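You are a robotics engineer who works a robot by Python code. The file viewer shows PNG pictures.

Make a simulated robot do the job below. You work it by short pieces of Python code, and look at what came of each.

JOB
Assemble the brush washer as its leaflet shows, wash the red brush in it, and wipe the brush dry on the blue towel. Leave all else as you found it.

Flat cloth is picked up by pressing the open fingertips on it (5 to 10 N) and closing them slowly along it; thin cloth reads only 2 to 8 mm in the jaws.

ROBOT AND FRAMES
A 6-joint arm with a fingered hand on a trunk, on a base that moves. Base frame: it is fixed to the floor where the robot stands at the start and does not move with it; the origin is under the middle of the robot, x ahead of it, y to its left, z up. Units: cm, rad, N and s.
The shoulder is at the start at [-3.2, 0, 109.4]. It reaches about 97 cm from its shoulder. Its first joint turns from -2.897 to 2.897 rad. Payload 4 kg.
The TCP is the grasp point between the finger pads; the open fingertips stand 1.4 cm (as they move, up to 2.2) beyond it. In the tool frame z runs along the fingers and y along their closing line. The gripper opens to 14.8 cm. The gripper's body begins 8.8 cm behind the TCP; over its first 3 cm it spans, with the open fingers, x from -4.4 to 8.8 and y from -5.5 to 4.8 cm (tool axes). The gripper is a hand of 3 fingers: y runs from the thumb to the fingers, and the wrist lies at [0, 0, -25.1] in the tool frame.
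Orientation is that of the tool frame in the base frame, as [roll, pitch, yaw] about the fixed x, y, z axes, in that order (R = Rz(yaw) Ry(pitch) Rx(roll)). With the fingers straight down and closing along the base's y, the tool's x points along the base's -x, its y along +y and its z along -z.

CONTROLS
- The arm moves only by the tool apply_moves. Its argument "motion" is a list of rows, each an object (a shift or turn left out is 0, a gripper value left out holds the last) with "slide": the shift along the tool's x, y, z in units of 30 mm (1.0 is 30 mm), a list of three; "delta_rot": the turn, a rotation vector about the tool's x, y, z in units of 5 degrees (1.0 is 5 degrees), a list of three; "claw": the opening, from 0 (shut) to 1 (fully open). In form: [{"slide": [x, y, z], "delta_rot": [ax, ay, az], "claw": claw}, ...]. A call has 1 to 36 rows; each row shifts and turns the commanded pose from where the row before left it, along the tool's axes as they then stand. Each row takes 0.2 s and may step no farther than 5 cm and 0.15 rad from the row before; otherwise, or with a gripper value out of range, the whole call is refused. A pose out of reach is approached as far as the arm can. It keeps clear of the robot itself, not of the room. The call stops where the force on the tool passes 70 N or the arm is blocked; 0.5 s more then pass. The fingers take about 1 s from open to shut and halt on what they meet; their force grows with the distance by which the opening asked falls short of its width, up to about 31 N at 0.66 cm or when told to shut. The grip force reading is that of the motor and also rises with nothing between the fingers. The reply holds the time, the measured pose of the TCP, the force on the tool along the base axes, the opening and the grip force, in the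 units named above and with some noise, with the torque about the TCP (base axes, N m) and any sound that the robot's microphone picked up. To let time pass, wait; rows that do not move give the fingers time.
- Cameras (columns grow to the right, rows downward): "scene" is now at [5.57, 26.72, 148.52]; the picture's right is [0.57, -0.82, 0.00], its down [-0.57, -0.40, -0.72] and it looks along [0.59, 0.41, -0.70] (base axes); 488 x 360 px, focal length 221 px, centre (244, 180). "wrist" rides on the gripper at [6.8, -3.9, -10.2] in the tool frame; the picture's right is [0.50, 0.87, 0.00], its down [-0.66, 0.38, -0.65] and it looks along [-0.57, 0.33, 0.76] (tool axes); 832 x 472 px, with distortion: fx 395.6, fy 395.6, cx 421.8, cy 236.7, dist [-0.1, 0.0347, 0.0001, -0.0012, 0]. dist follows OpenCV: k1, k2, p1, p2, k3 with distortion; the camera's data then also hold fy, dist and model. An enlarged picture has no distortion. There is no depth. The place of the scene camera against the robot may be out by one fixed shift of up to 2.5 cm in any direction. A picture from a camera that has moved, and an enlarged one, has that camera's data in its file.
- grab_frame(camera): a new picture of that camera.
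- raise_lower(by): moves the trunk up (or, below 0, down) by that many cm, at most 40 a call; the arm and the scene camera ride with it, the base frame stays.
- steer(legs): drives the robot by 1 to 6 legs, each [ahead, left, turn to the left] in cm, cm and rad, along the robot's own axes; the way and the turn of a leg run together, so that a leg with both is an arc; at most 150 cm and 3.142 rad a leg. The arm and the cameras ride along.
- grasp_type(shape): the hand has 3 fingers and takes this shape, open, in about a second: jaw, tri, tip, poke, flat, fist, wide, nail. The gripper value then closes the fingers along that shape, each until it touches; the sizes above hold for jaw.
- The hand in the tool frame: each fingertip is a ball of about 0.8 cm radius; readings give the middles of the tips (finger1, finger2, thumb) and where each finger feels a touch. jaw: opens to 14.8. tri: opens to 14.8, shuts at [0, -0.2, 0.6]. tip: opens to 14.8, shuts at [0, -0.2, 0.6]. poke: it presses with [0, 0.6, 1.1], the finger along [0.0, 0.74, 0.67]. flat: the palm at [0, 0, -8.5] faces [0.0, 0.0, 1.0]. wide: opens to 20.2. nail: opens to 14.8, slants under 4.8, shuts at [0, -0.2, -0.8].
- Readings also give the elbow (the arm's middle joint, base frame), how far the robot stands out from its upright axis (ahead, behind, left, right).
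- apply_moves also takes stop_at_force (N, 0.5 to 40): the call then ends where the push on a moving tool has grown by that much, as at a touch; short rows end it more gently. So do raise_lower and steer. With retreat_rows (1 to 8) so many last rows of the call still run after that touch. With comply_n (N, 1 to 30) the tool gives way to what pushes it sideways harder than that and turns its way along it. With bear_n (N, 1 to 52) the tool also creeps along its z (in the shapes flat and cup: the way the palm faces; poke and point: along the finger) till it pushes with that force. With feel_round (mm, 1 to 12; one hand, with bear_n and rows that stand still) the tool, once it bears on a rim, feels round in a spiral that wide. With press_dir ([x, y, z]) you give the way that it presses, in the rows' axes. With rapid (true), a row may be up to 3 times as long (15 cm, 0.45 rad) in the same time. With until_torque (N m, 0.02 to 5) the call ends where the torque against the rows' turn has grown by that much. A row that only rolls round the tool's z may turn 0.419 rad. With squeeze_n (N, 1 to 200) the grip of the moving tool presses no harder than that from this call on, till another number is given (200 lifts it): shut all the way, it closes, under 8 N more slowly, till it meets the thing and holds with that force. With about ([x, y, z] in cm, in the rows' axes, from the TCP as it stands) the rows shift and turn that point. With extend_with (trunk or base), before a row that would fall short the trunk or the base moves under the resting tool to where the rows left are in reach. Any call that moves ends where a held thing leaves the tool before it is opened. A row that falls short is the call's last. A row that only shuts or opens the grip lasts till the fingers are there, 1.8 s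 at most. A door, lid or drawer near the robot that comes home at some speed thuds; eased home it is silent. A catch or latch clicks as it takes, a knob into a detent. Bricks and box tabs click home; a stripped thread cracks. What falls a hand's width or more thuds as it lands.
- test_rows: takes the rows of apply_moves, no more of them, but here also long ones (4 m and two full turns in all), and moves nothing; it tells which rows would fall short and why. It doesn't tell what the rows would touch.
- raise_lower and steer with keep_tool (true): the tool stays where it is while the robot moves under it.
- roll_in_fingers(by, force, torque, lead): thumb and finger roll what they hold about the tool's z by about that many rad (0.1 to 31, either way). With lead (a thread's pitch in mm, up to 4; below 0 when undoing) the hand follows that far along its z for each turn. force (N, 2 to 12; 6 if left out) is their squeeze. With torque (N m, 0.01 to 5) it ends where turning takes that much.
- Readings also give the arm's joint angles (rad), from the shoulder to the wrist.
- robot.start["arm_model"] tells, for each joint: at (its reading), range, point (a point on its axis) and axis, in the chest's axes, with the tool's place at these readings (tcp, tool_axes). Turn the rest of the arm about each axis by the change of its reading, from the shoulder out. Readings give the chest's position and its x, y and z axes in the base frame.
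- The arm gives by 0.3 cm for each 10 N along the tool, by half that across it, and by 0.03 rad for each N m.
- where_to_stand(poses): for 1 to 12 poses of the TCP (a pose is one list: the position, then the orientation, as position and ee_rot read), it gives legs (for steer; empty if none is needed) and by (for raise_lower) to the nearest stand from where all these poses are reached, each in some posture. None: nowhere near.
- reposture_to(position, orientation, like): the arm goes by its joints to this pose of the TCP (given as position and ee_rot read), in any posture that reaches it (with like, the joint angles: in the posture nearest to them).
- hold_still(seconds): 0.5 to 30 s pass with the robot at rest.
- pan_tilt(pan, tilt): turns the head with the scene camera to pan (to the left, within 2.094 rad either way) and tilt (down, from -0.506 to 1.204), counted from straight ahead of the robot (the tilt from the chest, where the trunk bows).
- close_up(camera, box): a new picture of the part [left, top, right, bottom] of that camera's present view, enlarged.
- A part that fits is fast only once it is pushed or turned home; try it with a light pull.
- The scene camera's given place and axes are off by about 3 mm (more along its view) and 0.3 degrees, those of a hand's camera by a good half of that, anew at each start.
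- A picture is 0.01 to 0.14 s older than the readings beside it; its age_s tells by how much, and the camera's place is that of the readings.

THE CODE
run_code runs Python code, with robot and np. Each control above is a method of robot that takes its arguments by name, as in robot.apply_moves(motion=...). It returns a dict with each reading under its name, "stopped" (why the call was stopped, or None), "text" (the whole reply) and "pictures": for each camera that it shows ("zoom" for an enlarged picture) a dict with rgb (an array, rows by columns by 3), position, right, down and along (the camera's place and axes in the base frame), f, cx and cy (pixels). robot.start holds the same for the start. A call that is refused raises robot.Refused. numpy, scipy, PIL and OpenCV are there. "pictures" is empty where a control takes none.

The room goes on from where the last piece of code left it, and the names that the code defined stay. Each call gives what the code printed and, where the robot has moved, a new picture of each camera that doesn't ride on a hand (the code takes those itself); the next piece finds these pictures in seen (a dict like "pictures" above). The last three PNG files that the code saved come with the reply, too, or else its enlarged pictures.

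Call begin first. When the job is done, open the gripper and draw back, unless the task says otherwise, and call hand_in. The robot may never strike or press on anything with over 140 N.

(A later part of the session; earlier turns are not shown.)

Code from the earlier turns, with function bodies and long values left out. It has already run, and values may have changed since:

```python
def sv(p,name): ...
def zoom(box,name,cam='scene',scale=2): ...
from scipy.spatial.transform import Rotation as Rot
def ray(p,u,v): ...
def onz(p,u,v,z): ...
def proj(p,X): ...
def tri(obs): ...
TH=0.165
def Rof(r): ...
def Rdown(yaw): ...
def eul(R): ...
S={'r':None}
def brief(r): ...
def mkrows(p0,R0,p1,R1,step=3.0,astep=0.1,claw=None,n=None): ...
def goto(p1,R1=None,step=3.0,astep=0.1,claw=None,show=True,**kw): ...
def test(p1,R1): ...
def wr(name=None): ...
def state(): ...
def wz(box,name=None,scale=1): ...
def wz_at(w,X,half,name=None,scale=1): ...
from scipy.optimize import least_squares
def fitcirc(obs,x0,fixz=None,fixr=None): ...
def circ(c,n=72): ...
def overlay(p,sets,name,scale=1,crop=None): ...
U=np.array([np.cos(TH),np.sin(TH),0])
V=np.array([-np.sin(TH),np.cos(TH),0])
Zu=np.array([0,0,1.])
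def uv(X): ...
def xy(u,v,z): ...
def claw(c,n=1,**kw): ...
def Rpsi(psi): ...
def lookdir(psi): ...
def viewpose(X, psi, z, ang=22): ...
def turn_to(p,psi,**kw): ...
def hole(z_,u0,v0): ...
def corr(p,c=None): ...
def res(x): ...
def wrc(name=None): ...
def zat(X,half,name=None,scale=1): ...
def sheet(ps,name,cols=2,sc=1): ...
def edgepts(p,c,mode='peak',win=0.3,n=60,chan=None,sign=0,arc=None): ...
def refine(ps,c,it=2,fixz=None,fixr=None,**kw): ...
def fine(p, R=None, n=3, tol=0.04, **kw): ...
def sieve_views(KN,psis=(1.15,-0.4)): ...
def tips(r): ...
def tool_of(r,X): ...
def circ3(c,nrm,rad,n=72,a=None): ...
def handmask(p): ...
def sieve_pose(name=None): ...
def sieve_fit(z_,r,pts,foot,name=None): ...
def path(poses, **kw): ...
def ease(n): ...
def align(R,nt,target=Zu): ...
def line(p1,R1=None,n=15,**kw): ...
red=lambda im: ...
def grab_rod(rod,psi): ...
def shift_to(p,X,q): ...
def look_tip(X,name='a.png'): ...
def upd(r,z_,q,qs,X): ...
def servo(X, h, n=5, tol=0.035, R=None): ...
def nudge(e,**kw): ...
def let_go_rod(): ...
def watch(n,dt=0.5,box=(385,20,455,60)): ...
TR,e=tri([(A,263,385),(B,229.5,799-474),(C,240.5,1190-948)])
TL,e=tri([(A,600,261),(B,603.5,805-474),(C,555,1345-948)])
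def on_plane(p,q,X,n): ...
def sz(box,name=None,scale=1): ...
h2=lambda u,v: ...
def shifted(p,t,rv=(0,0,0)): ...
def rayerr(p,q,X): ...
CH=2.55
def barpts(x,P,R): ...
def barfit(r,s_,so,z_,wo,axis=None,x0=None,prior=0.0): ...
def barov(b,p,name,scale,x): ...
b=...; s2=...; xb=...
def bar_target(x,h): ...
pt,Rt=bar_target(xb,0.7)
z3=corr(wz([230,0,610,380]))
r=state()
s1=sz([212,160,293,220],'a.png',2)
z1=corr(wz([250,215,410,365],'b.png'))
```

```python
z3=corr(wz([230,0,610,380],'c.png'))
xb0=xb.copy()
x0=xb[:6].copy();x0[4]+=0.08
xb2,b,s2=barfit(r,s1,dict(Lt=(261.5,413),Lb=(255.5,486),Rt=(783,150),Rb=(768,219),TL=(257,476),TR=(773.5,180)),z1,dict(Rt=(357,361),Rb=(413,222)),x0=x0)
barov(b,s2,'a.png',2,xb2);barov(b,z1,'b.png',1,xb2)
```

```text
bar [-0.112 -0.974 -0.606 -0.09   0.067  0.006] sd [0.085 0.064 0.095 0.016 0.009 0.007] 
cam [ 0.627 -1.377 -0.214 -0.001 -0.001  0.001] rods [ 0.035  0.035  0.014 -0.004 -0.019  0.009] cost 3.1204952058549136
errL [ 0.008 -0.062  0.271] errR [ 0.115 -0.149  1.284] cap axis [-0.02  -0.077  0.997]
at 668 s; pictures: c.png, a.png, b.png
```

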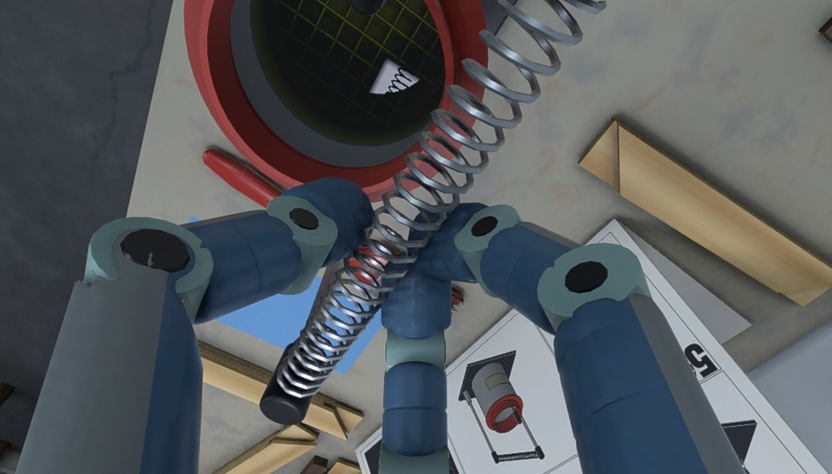

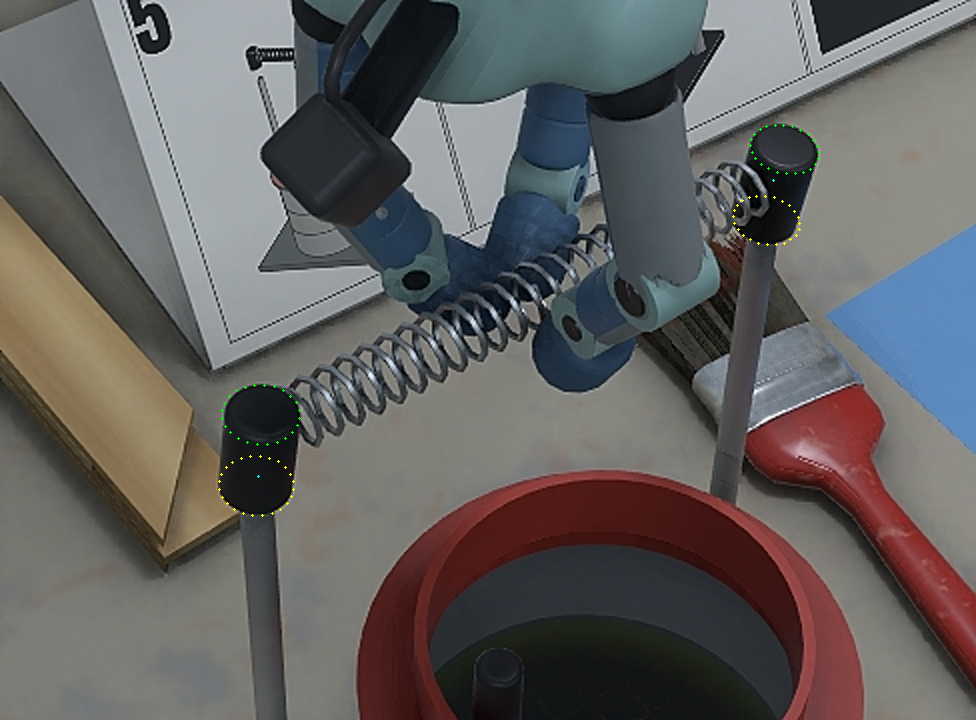

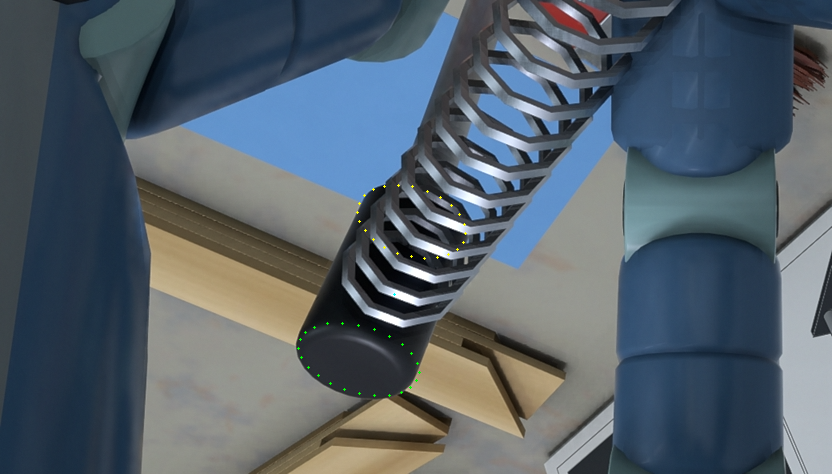

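```python
z4=corr(wz([400,0,640,150],'a.png'))
a0=b['c']+b['Q']@[0,0,0.78];n=b['Q'][:,0]
overlay(z4,[[a0+n*t for t in np.arange(0,7,0.25)],np.vstack([circ3(a0+n*t,n,0.77,30) for t in [2,4,6]]) if False else [a0]],'a.png')
```

```text
at 668 s; pictures: a.png
```

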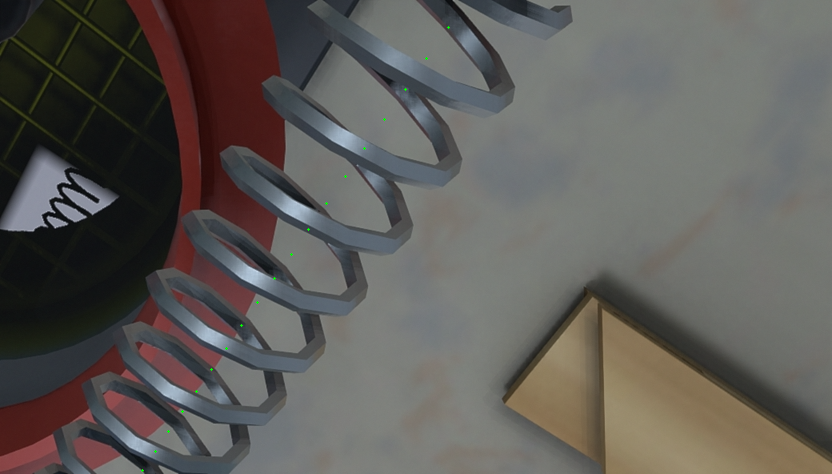

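```python
def rot_about(X,rv,shift=(0,0,0),n=8,**kw):
    r=state();P=np.array(r['position']);R=Rof(r);rows=[];pp,RR=P,R
    for i in range(1,n+1):
        Q=Rot.from_rotvec(np.array(rv)*i/n).as_matrix();q=X+Q@(P-X)+np.array(shift)*i/n;rows+=mkrows(pp,RR,q,Q@R,step=4.5,astep=0.14);pp,RR=q,Q@R
    r=robot.apply_moves(motion=rows,**kw);S['r']=r;return r
# raising the right side (−V) = rotation about −U... check sign numerically
rv=-U*0.055;print(np.cross(rv,b['Rb']-b['Lb']))
r=rot_about(b['Lb'],rv,shift=U*0.1,stop_at_force=3);brief(r)
r=state();brief(r)
s1=sz([212,160,293,220],'a.png',2);z1=corr(wz([250,215,410,365],'b.png'));z4=corr(wz([400,0,640,150],'c.png'))
```

```text
[ 0.011 -0.065  0.855]
stopped=None | position=[61.63, 57.97, 107.14] | ee_rot=[-3.076, 0.048, 1.747] | contact_force=[0.7, 0.0, -0.9] | torque=[-0.01, 0.0, -0.01] | finger_gap=1.27 | grip_force=9.9 | joint angles=[0.276, 0.155, 0.0, 2.054, -0.054, 0.906, -0.251]
   > touch: [-, -, [0.0, -1.56, 0.39]]
   > joints allow a turn about the tool's z of: [3.142, -2.618]
   > stops so far: 1
stopped=None | position=[61.63, 57.95, 107.15] | ee_rot=[-3.076, 0.048, 1.747] | contact_force=[0.3, -0.2, 0.6] | torque=[0.0, 0.01, 0.0] | finger_gap=1.27 | grip_force=10.1 | joint angles=[0.276, 0.155, 0.0, 2.054, -0.054, 0.906, -0.253]
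   > mean force: [0.3, -0.15, -0.31]
   > touch: [-, -, [0.0, -1.63, 0.41]]
   > stops so far: 1
at 672 s; pictures: scene, a.png, b.png, c.png
```

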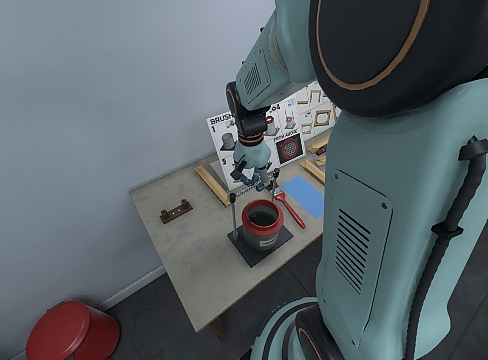

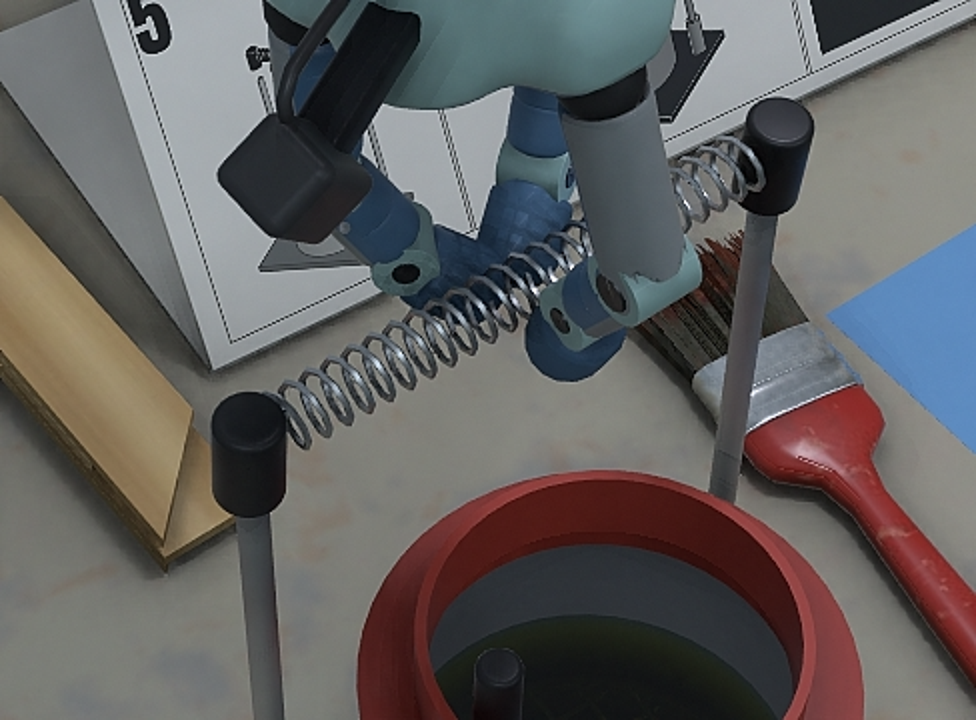

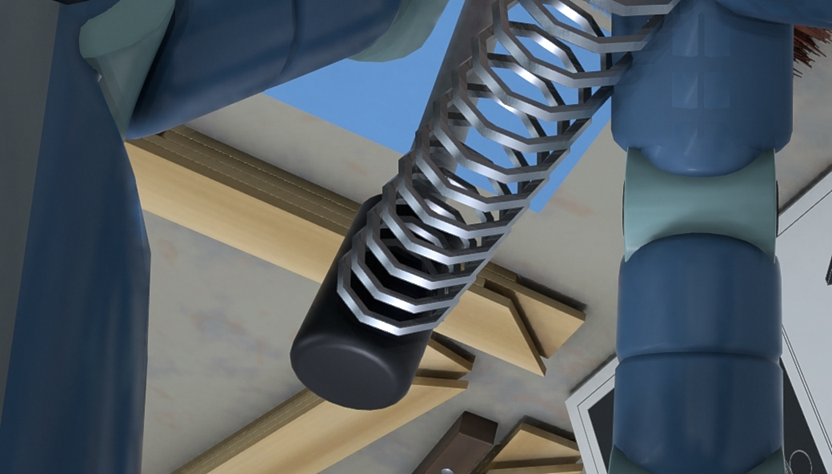

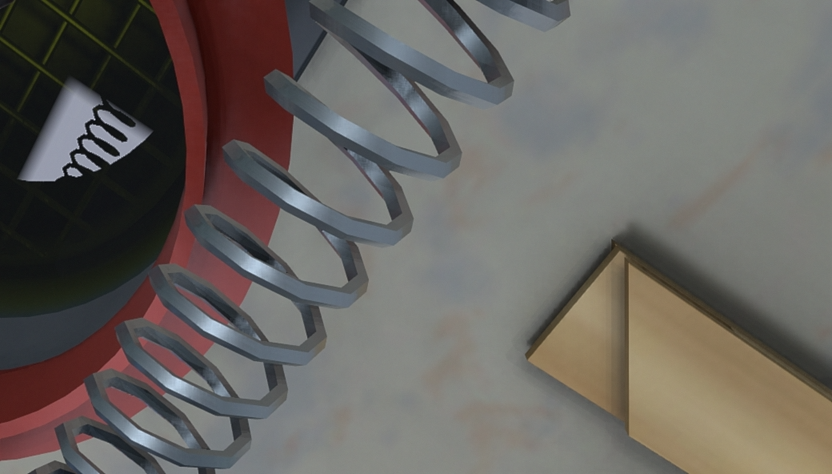

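```python
r=nudge(-V*0.14-U*0.04-Zu*0.1,stop_at_force=3)
r=nudge([0,0,-0.9],step=0.1,stop_at_force=3);brief(r)
r=state();brief(r)
s1=sz([212,160,293,220],'a.png',2)
```

```text
stopped=None | position=[61.6, 57.65, 106.18] | ee_rot=[-3.076, 0.048, 1.747] | contact_force=[0.7, -0.1, -1.1] | torque=[0.01, 0.01, -0.02] | finger_gap=1.27 | grip_force=10.0 | joint angles=[0.281, 0.173, 0.0, 2.065, -0.054, 0.878, -0.255]
   > touch: [-, -, [-0.02, -1.65, 0.39]]
   > joints allow a turn about the tool's z of: [3.142, -2.618]
   > stops so far: 1
stopped=None | position=[61.59, 57.65, 106.19] | ee_rot=[-3.076, 0.048, 1.747] | contact_force=[-0.2, 0.0, -0.4] | torque=[0.03, -0.01, -0.02] | finger_gap=1.27 | grip_force=10.2 | joint angles=[0.281, 0.173, 0.0, 2.065, -0.054, 0.878, -0.255]
   > mean force: [0.53, -0.16, -0.29]
   > touch: [-, -, [-0.05, -1.61, 0.35]]
   > stops so far: 1
at 675 s; pictures: scene, a.png
```

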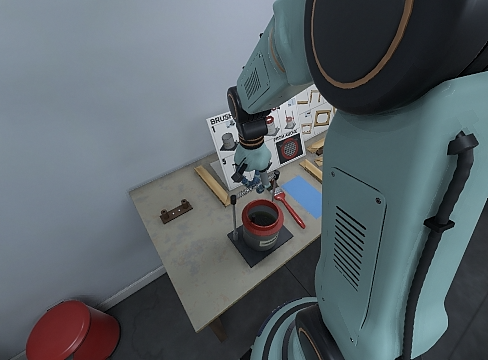

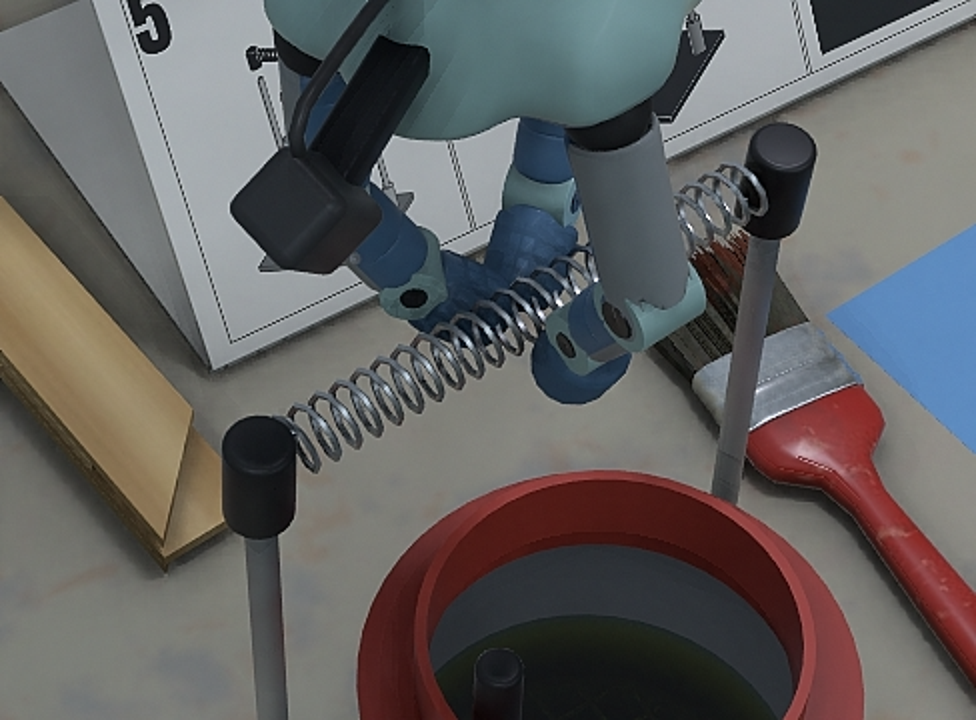

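```python
r=nudge(np.array([0,0,-1.6])-U*0.08,step=0.1,stop_at_force=5);brief(r)
r=state();brief(r)
s1=sz([212,160,293,220],'a.png',2)
```

```text
stopped=None | position=[61.26, 57.65, 104.71] | ee_rot=[-3.076, 0.048, 1.747] | contact_force=[-0.3, -0.1, 0.3] | torque=[0.0, -0.01, -0.05] | finger_gap=0.91 | grip_force=10.3 | joint angles=[0.283, 0.195, 0.0, 2.089, -0.056, 0.833, -0.255]
   > touch: [[2.02, 0.07, -1.25], [-1.99, 0.09, -1.1], [0.06, -0.93, -0.06]]
   > joints allow a turn about the tool's z of: [3.142, -2.618]
   > stops so far: 1
stopped=None | position=[61.28, 57.65, 104.7] | ee_rot=[-3.076, 0.048, 1.747] | contact_force=[0.2, 0.0, 0.1] | torque=[-0.03, 0.01, 0.01] | finger_gap=0.91 | grip_force=9.5 | joint angles=[0.283, 0.195, 0.0, 2.089, -0.058, 0.833, -0.253]
   > mean force: [-0.02, -0.03, -0.23]
   > touch: [[2.08, 0.1, -1.16], [-1.93, 0.07, -1.1], [0.07, -0.92, -0.12]]
   > stops so far: 1
at 679 s; pictures: scene, a.png
```

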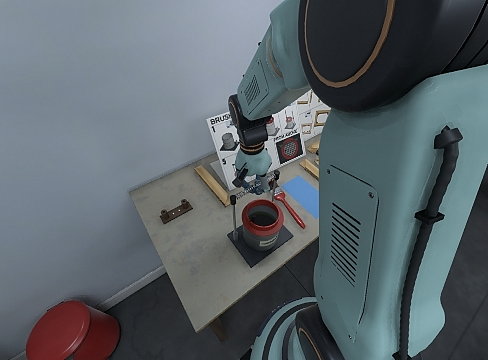

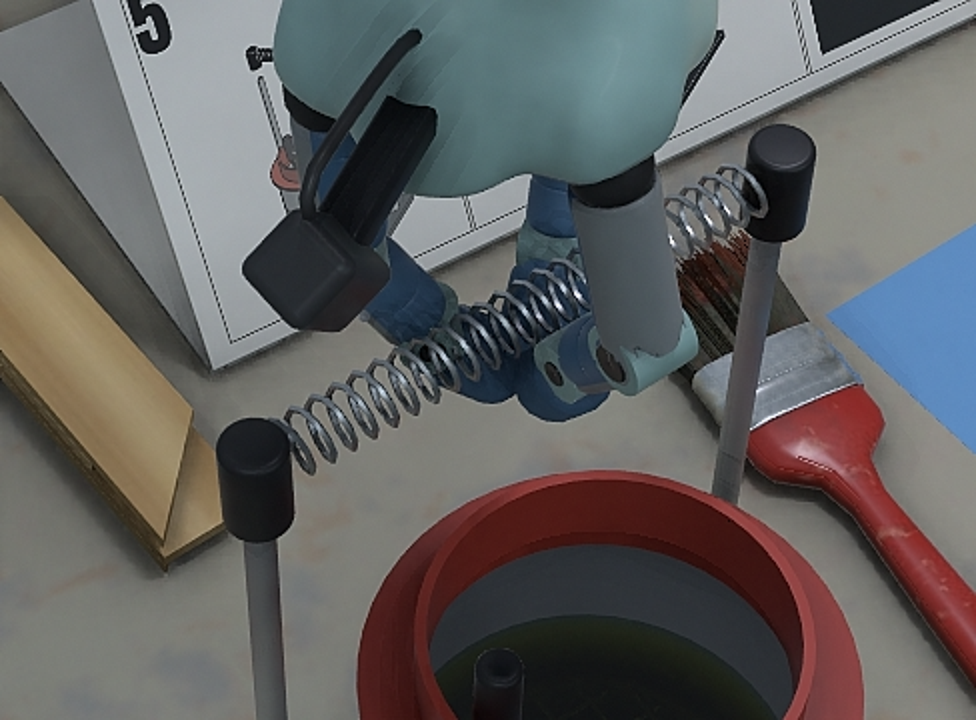

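```python
r=robot.apply_moves(motion=[{'claw':c} for c in [0.12,0.17,0.22,0.28,0.35,0.42,0.48,0.48]]);brief(r);tips(r)
s1=sz([212,160,293,220],'a.png',2)
p=np.array(r['position']);r=goto(p+[0,0,6],step=0.6,stop_at_force=2.5)
s2_=sz([212,160,293,220],'b.png',2)
```

```text
stopped=None | position=[61.28, 57.65, 104.71] | ee_rot=[-3.076, 0.048, 1.747] | contact_force=[-0.3, 0.7, -0.5] | torque=[0.0, 0.04, 0.0] | finger_gap=6.95 | grip_force=0.1 | joint angles=[0.283, 0.195, 0.0, 2.087, -0.056, 0.833, -0.253]
   > mean force: [0.01, -0.07, -0.09]
   > joints allow a turn about the tool's z of: [3.142, -2.618]
   > stops so far: 1
   tips [[3.71, 2.19, 0.62], [-3.82, 2.13, 0.67], [-0.04, -4.32, 0.55]] gap 6.95 F 0.1 []
stopped=None | position=[61.44, 57.68, 110.64] | ee_rot=[-3.078, 0.048, 1.747] | contact_force=[-0.1, -0.1, -0.1] | torque=[0.0, -0.05, -0.02] | finger_gap=6.95 | grip_force=0.1 | joint angles=[0.288, 0.105, 0.0, 2.009, -0.049, 1.002, -0.271]
   > joints allow a turn about the tool's z of: [3.142, -2.618]
   > stops so far: 1
at 686 s; pictures: scene, a.png, b.png
```

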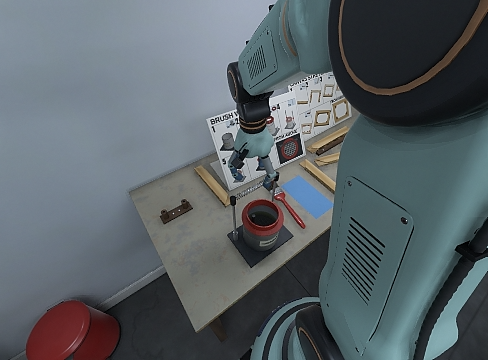

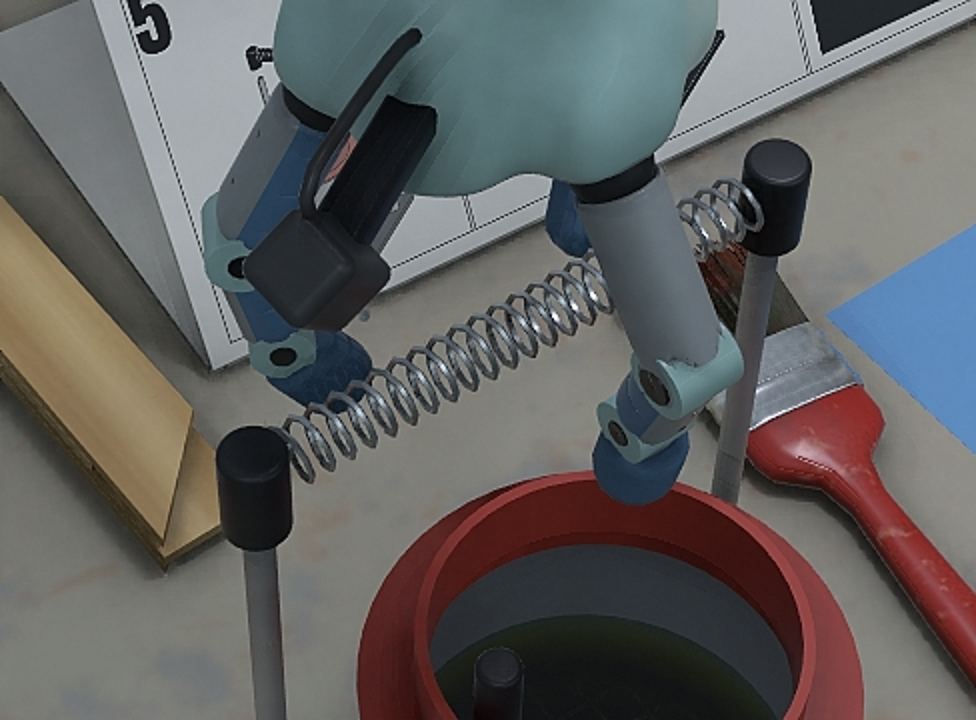

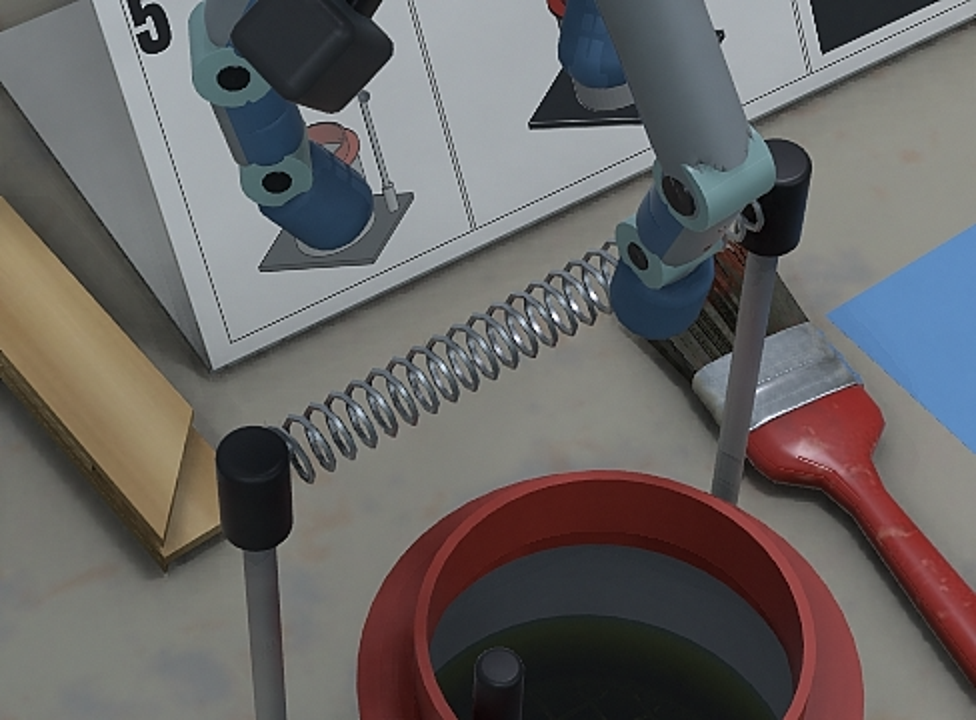

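```python
S['psi']=-1.55
r=robot.apply_moves(motion=[{'claw':0.0}]*3,squeeze_n=6)
for T in [TL,TR]:
    turn_to([T[0],T[1],110.5],-1.55)
    fine([T[0],T[1],109.0],Rpsi(-1.55),n=2,tol=0.1)
    r=nudge([0,0,-2.2],step=0.12,stop_at_force=2.5);print('touch',r['stopped'] is not None,r['position'],r['contact_force'])
    r=nudge([0,0,-0.7],step=0.07,stop_at_force=7);print('press',r['stopped'] is not None,r['position'],r['contact_force'])
    r=state();brief(r)
    nudge([0,0,3.5],step=0.7)
claw(0.5,3)
goto([58,57,114],show=False)
s2_=sz([212,160,293,220],'b.png',2)
```

```text
touch True [59.14, 65.39, 108.02] [0.4, 0.4, 0.8]
press True [59.17, 65.4, 108.0] [-0.3, 0.8, 0.8]
stopped=None | position=[59.17, 65.4, 108.0] | ee_rot=[3.139, 0.004, 1.752] | contact_force=[-0.1, 0.1, 1.1] | torque=[0.0, 0.02, -0.01] | finger_gap=0.01 | grip_force=5.5 | joint angles=[0.119, 0.042, 0.0, 2.171, 0.007, 0.846, -0.141]
   > mean force: [0.21, -0.07, 1.26]
   > stops so far: 1
touch True [62.08, 50.05, 108.06] [0.3, -0.3, 0.1]
press True [62.07, 50.05, 108.05] [0.1, -0.2, 0.9]
stopped=None | position=[62.08, 50.05, 108.05] | ee_rot=[3.14, -0.003, 1.756] | contact_force=[-0.6, 0.5, 1.3] | torque=[0.03, 0.01, -0.02] | finger_gap=0.01 | grip_force=6.3 | joint angles=[0.513, 0.173, 0.0, 2.004, 0.054, 0.895, -0.567]
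   > mean force: [0.37, 0.06, 0.89]
   > stops so far: 1
at 715 s; pictures: scene, b.png
```

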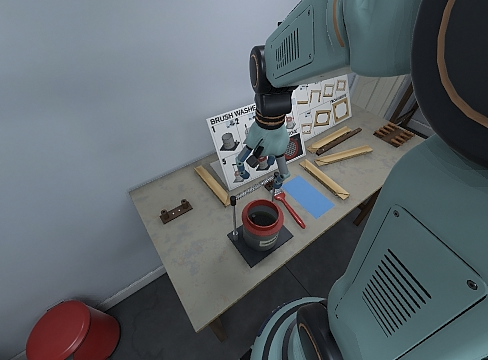

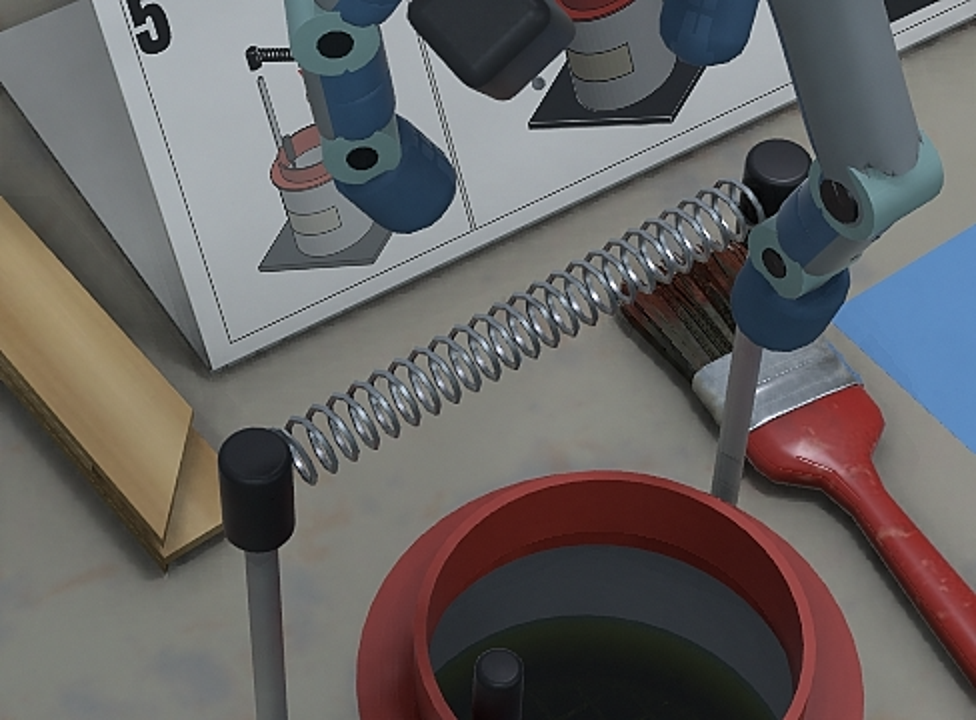

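```python
turn_to([56,54,116],-0.5)
r=robot.steer(legs=[[-12,0,0],[-6,-16,0]]);print(uv(r['robot x, y, heading']),r['stopped'],r['position'])
robot.pan_tilt(pan=-0.4,tilt=0.85)
claw(1,3)
BM=xy(69,31.5,82.5);BV=[]
for psi,ang,z in [(-0.5,33,104),(1.0,27,101),(0.3,30,99)]:
    p=viewpose(BM,psi,z,ang);print(uv(p))
    r=turn_to(p,psi);r=state();BV.append(corr(wz([150,0,690,306])))
sheet(BV,'a.png',1)
```

```text
[15.418 42.728  0.161] None [40.67, 35.46, 115.94]
[ 56.257  31.199 104.   ]
[ 68.68   24.724 101.   ]
[63.852 25.943 99.   ]
at 734 s; pictures: scene, a.png
```

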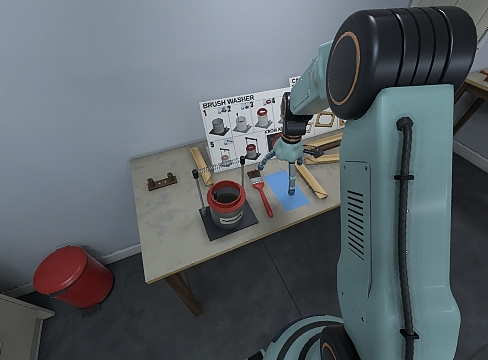

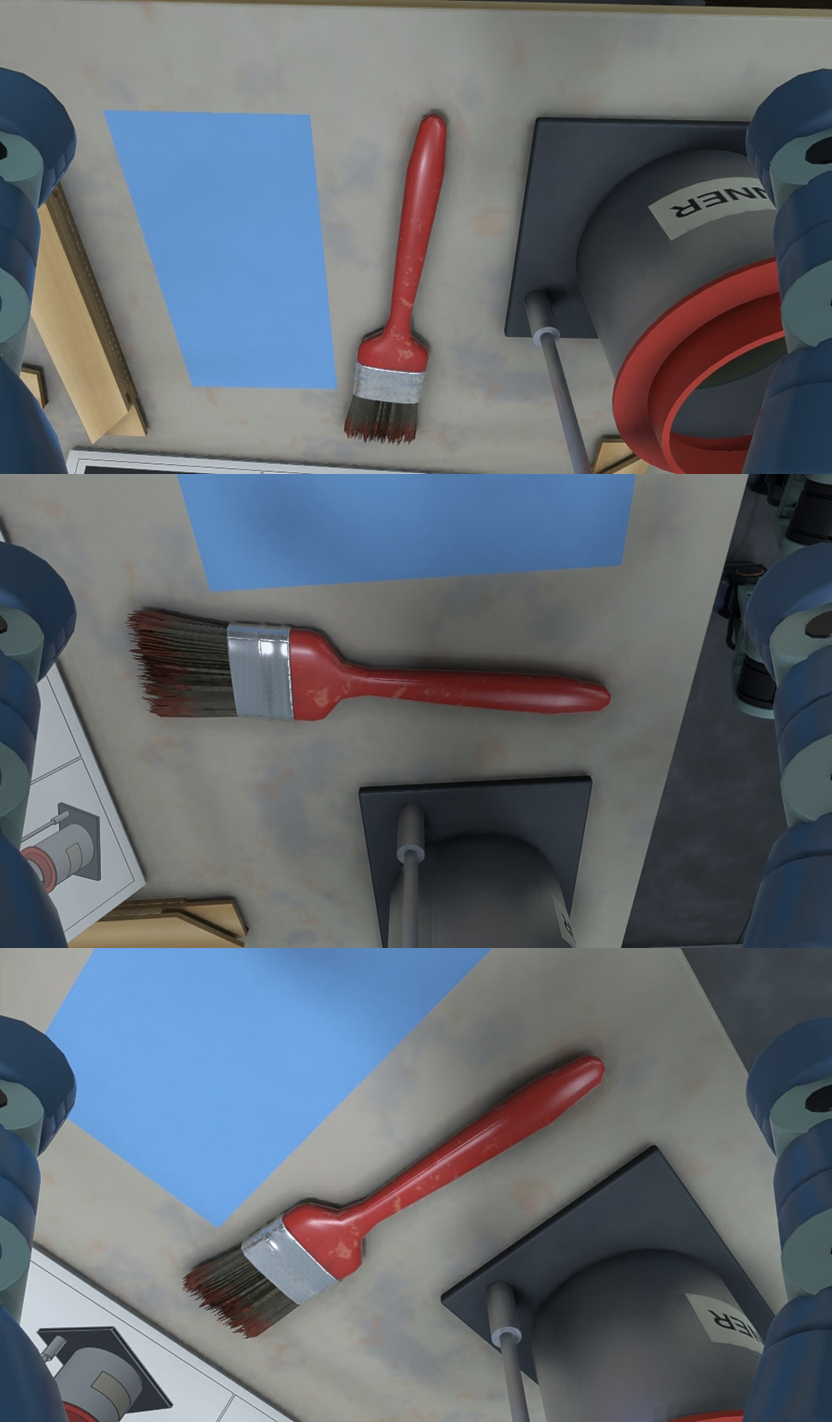

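```python
A,B,C=BV
def T3(n,o):
    X,e=tri(o);print(n,uv(X),e);return X
bend=T3('end',[(A,434,114),(B,610,697-474),(C,601,1064-948)])
f1=T3('ferrule near right',[(A,356,366),(B,289,627-474),(C,284,1216-948)])
f2=T3('ferrule near left',[(A,425,373),(B,293,720-474),(C,339,1281-948)])
f3=T3('ferrule far right',[(A,353,396),(B,227,624-474),(C,242,1245-948)])
f4=T3('ferrule far left',[(A,419,403),(B,237,717-474),(C,299,1304-948)])
t1=T3('tip right',[(A,345,434),(B,129,612-474),(C,182,1283-948)])
t2=T3('tip left',[(A,413,443),(B,148,712-474),(C,251,1337-948)])
T3('neck spot',[(A,404,302),(B,400,691-474),(C,397,1203-948)])
tw1=T3('towel far left',[(A,336,388),(B,211,592-474),(C,219,1227-948)])
tw2=T3('towel near left',[(A,310,115),(B,622,565-474)])
print([uv(onz(A,*q,tw1[2])) for q in [(104,110),(193,386)]])
T3('plate FR',[(A,537,118),(B,591,776-474),(C,655,1145-948)])
for q1,q2 in [((420,130),(446,130)),((408,165),(444,168)),((402,210),(435,213)),((397,255),(424,258)),((391,310),(412,312))]:
    a,b_=onz(A,*q1,82.6),onz(A,*q2,82.6);print(uv((a+b_)/2),np.linalg.norm(a-b_))
wz([330,20,560,150],'a.png');wz([240,170,420,272],'b.png')
```

```text
end [58.074 31.974 82.551] [0.039 0.18  0.145]
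ferrule near right [74.654 27.139 83.233] [0.363 0.303 0.287]
ferrule near left [75.496 32.079 83.185] [0.142 0.183 0.065]
ferrule far right [77.702 26.785 83.207] [0.303 0.262 0.173]
ferrule far left [78.562 31.716 83.131] [0.156 0.162 0.009]
tip right [82.385 25.988 82.987] [0.1   0.227 0.137]
tip left [83.487 31.46  82.676] [0.177 0.202 0.204]
neck spot [69.43  30.577 83.318] [0.041 0.129 0.113]
towel far left [78.416 25.477 81.944] [0.05  0.106 0.101]
towel near left [58.466 25.304 81.927] [0.113 0.113]
[array([58.586, 14.45 , 81.944]), array([78.613, 14.586, 81.944])]
plate FR [58.191 37.448 82.13 ] [0.1   0.173 0.119]
[58.902 31.986 82.6  ] 1.3833038491205498
[60.882 31.689 82.6  ] 2.0054180275206757
[63.565 31.35  82.6  ] 1.9408384119428825
[66.563 30.94  82.6  ] 1.6843208909023273
[70.699 30.42  82.6  ] 1.406846811977779
at 734 s; pictures: a.png, b.png
```

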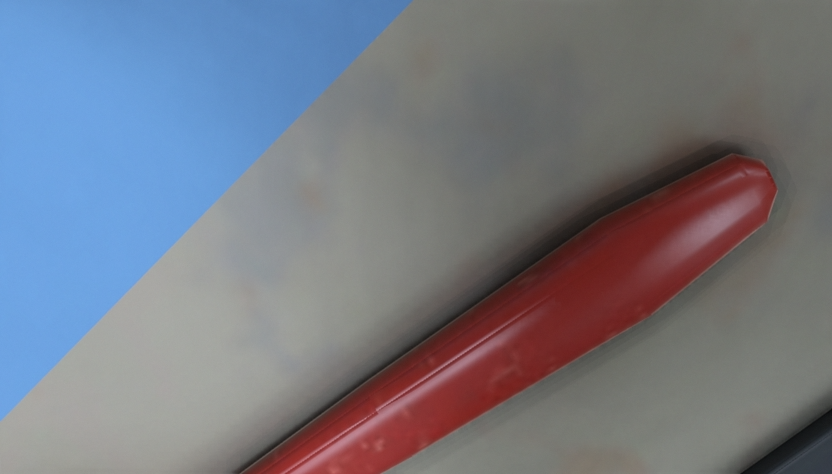

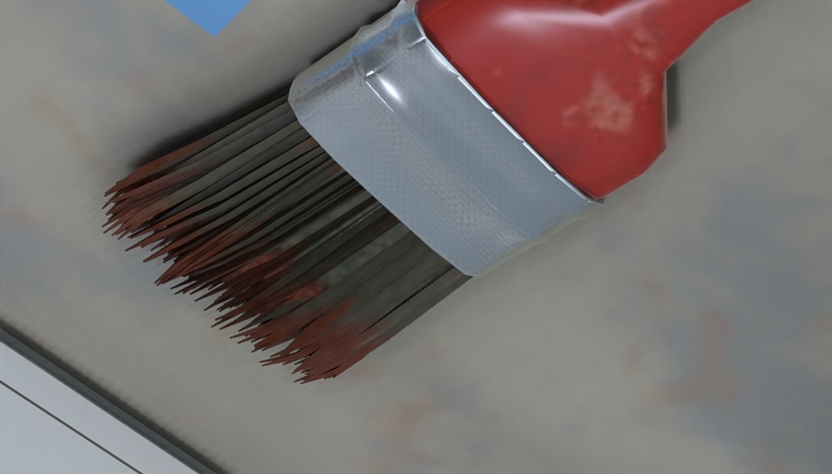

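```python
bdir=(t1+t2)/2-bend;bdir[2]=0;BL=np.linalg.norm(bdir);bdir/=BL;print(BL,np.arctan2(bdir[1],bdir[0])-TH)
B0=dict(end=bend.copy(),dir=bdir.copy())
turn_to(xy(58,28,102),-0.13)
r=robot.steer(legs=[[-7,0,0]]);print(uv(r['robot x, y, heading']),r['stopped'])
psiB=np.arctan2(bdir[1],bdir[0])-TH;RB=Rpsi(psiB)
G=bend+bdir*4.6;print(uv(G))
tg=G+RB@np.array([0,1.05,0])
claw(0.36,3)
turn_to([tg[0],tg[1],98],psiB)
r=goto([tg[0],tg[1],86.5],RB,step=0.8,stop_at_force=3)
r=fine([tg[0],tg[1],85.5],RB,n=2,tol=0.1);print(tool_of(r,G),r['elbow'])
wr('a.png');sz([215,110,335,230],'b.png',2)
```

```text
25.072701288578024 -0.1299779974609161
[ 8.554 43.273  0.158] None
[62.636 31.377 82.551]
stopped=None | position=[56.61, 42.32, 86.68] | ee_rot=[3.137, 0.002, -3.108] | contact_force=[0.6, 0.9, -0.1] | torque=[0.01, -0.04, -0.05] | finger_gap=5.28 | grip_force=0.1 | joint angles=[0.187, 0.831, 0.0, 1.559, 0.028, 0.672, -1.653]
   > joints allow a turn about the tool's z of: [4.538, -1.222]
   > stops so far: 1
[ 0.047 -1.02   3.006] [32.55, 43.4, 135.49]
at 751 s; pictures: scene, a.png, b.png
```

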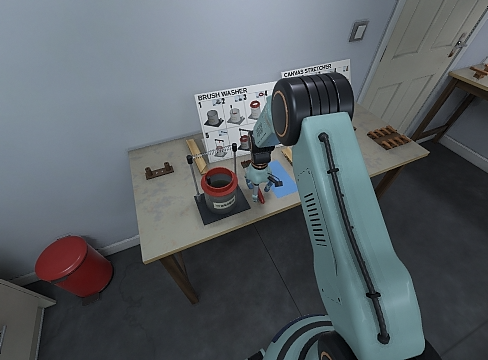

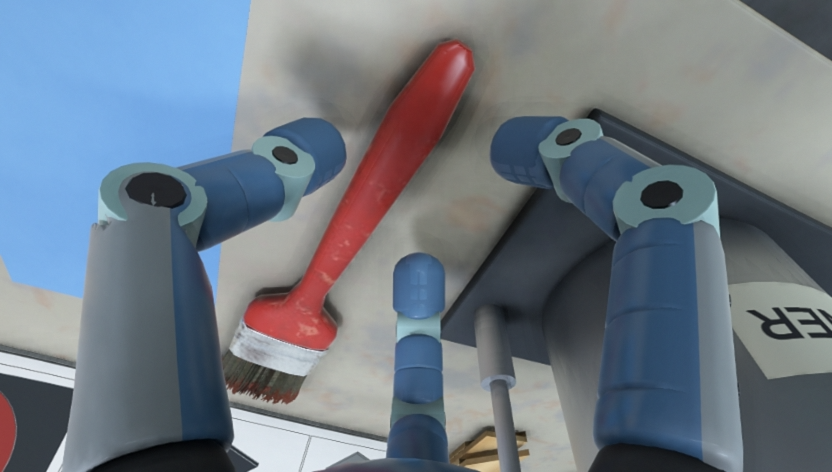

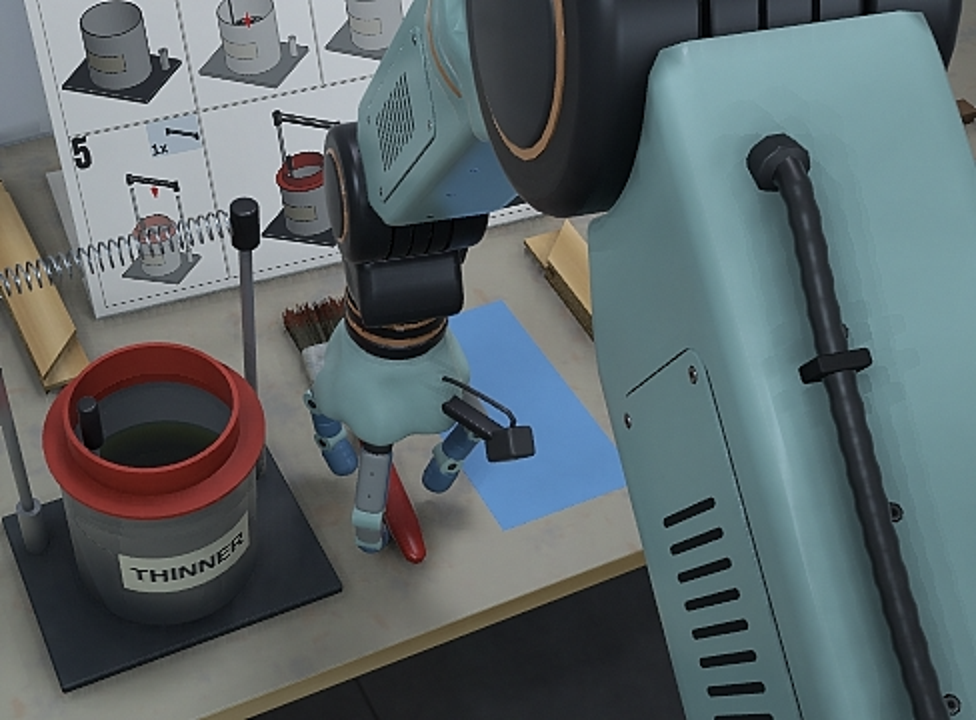

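```python
r=nudge([0,0,-2.8],step=0.15,stop_at_force=3);r=state();brief(r)
r=robot.apply_moves(motion=[{'claw':0.0}]*4,squeeze_n=5);tips(r);print(r['position'],r['contact_force'])
r=robot.apply_moves(motion=[{'claw':0.0}]*4,squeeze_n=12);tips(r);print(r['position'],r['contact_force'])
r=robot.apply_moves(motion=[{'claw':0.0}]*4,squeeze_n=18);tips(r);print(r['position'],r['contact_force'])
r=state();brief(r);w0=wrc('a.png')
```

```text
stopped=None | position=[56.79, 42.2, 83.6] | ee_rot=[-3.135, 0.001, -3.098] | contact_force=[1.3, -0.7, 0.1] | torque=[0.01, -0.01, -0.01] | finger_gap=5.3 | grip_force=0.0 | joint angles=[0.182, 0.895, 0.0, 1.536, 0.016, 0.63, -1.648]
   > mean force: [0.15, -0.17, 0.53]
   > touch: [[2.78, 2.03, 1.54], -, -]
   > stops so far: 1
   tips [[1.42, 0.99, 0.53], [-1.34, 0.79, 0.48], [0.02, -2.2, 0.57]] gap 2.3 F 4.1 ['touch: [[1.49, 0.41, 0.53], [-1.24, 0.28, 0.55], [0.02, -1.62, 0.59]]']
[56.73, 42.28, 83.58] [-0.3, -0.3, 0.2]
   tips [[1.12, 0.78, 0.35], [-1.07, 0.86, 0.22], [0.02, -2.2, 0.57]] gap 2.32 F 12.0 ['touch: [[1.1, 0.35, 0.37], [-1.03, 0.17, 0.39], [-0.03, -1.63, 0.65]]']
[56.73, 42.28, 83.58] [-0.9, 0.0, 0.6]
   tips [[0.94, 0.71, 0.35], [-0.97, 0.76, 0.27], [0.02, -2.2, 0.57]] gap 2.3 F 17.8 ['touch: [[0.95, 0.15, 0.36], [-0.95, 0.17, 0.39], [0.09, -1.8, 0.63]]']
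[56.73, 42.28, 83.58] [1.0, 0.5, -0.1]
stopped=None | position=[56.73, 42.28, 83.57] | ee_rot=[-3.136, 0.001, -3.097] | contact_force=[-0.1, -0.2, 0.4] | torque=[0.0, 0.01, 0.05] | finger_gap=2.33 | grip_force=17.8 | joint angles=[0.182, 0.897, 0.0, 1.532, 0.014, 0.632, -1.646]
   > mean force: [0.13, 0.43, 0.02]
   > touch: [[1.11, 0.2, 0.48], [-0.99, 0.15, 0.46], [0.05, -1.81, 0.61]]
   > stops so far: 1
at 760 s; pictures: scene, a.png
```

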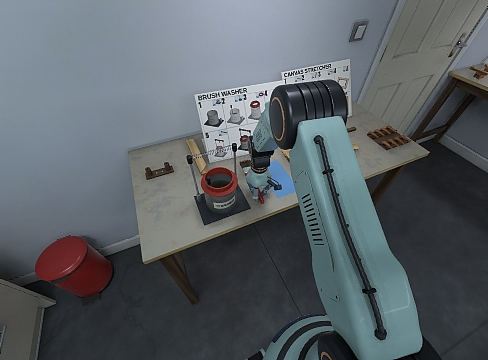

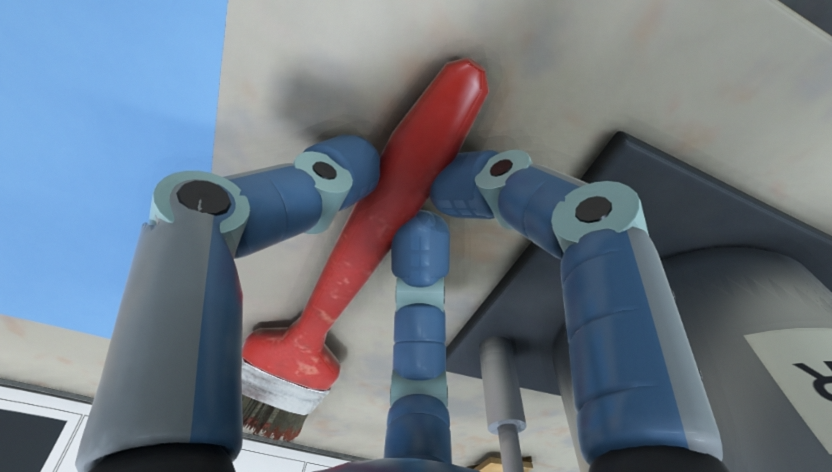

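```python
GB=r
r=nudge([0,0,1.0],step=0.2);r=state();tips(r);w1=wrc()
if r['finger_gap']>1.5:
    r=nudge([0,0,1.5],step=0.25);r=robot.hold_still(seconds=2);tips(r);brief(r)
w2=wrc();sheet([w1,w2],'a.png',1)
```

```text
tips [[1.03, 0.73, 0.19], [-0.92, 0.57, 0.25], [0.02, -2.2, 0.57]] gap 2.42 F 18.0 ['touch: [[1.13, 0.21, 0.36], [-1.01, 0.13, 0.38], [0.0, -1.8, 0.51]]']
   tips [[1.03, 0.73, 0.19], [-0.92, 0.57, 0.25], [0.02, -2.2, 0.57]] gap 2.42 F 17.7 ['touch: [[1.1, 0.29, 0.35], [-0.96, 0.21, 0.59], [0.03, -1.88, 0.68]]']
stopped=None | position=[56.7, 42.19, 85.93] | ee_rot=[-3.136, -0.001, -3.097] | contact_force=[-0.4, -0.2, -0.4] | torque=[0.02, 0.08, -0.01] | finger_gap=2.42 | grip_force=17.7 | joint angles=[0.182, 0.848, 0.0, 1.546, 0.014, 0.67, -1.646]
   > mean force: [-0.07, -0.01, -0.66]
   > touch: [[1.1, 0.29, 0.35], [-0.96, 0.21, 0.59], [0.03, -1.88, 0.68]]
   > stops so far: 1
at 765 s; pictures: scene, a.png
```

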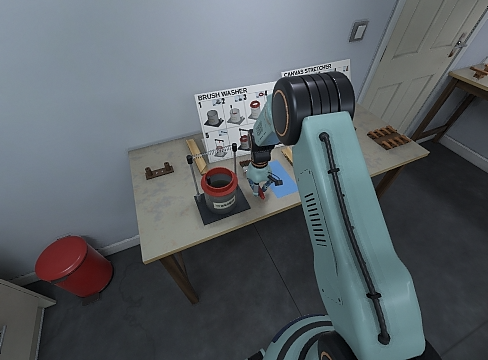

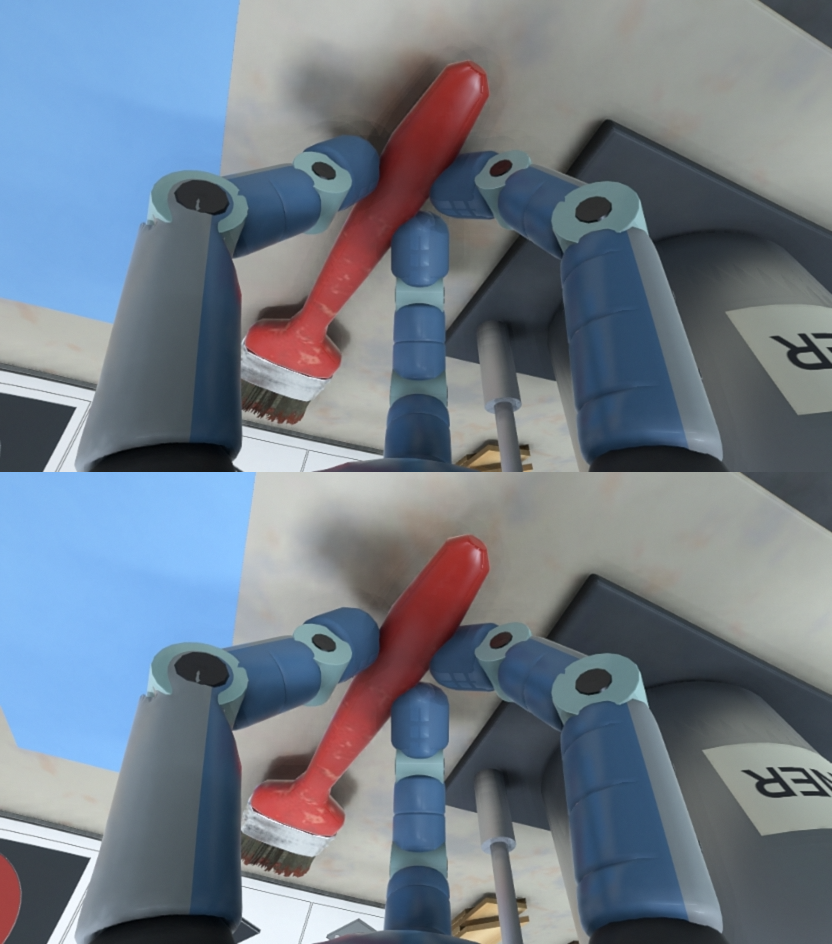

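```python
r=nudge([0,0,2.5],step=0.25);r=robot.hold_still(seconds=2);tips(r);brief(r)
w3=wrc()
def brush_tip(w_,r,q,Lg=20.5):
    P=np.array(r['position']);R=Rof(r);g=P+R@np.array([0,-0.8,0.6]);o,d=ray(w_,*q)
    bq=(o-g)@d;t=-bq+np.sqrt(bq*bq-((o-g)@(o-g)-Lg*Lg));X=o+t*d;return X,R.T@(X-P)
print(brush_tip(w0,GB,(268,436)))
overlay(w3,[[(t1+t2)/2]],'a.png')
tq=[];
for i in range(10): tq.append(state()['torque'])
print(np.mean(tq,0))
```

```text
tips [[1.03, 0.73, 0.19], [-0.92, 0.57, 0.25], [0.02, -2.2, 0.57]] gap 2.42 F 17.9 ['touch: [[1.06, 0.23, 0.43], [-1.04, 0.15, 0.63], [0.01, -1.8, 0.58]]']
stopped=None | position=[56.64, 42.31, 88.59] | ee_rot=[-3.136, -0.001, -3.097] | contact_force=[0.2, 0.2, -1.4] | torque=[0.0, 0.08, -0.05] | finger_gap=2.42 | grip_force=17.9 | joint angles=[0.183, 0.799, 0.0, 1.557, 0.014, 0.709, -1.646]
   > mean force: [0.03, 0.22, -0.56]
   > touch: [[1.06, 0.23, 0.43], [-1.04, 0.15, 0.63], [0.01, -1.8, 0.58]]
   > stops so far: 1
(array([77.138, 43.681, 83.611]), array([-20.45 ,   0.49 ,  -0.023]))
[-0.008  0.077  0.009]
at 774 s; pictures: scene, a.png
```

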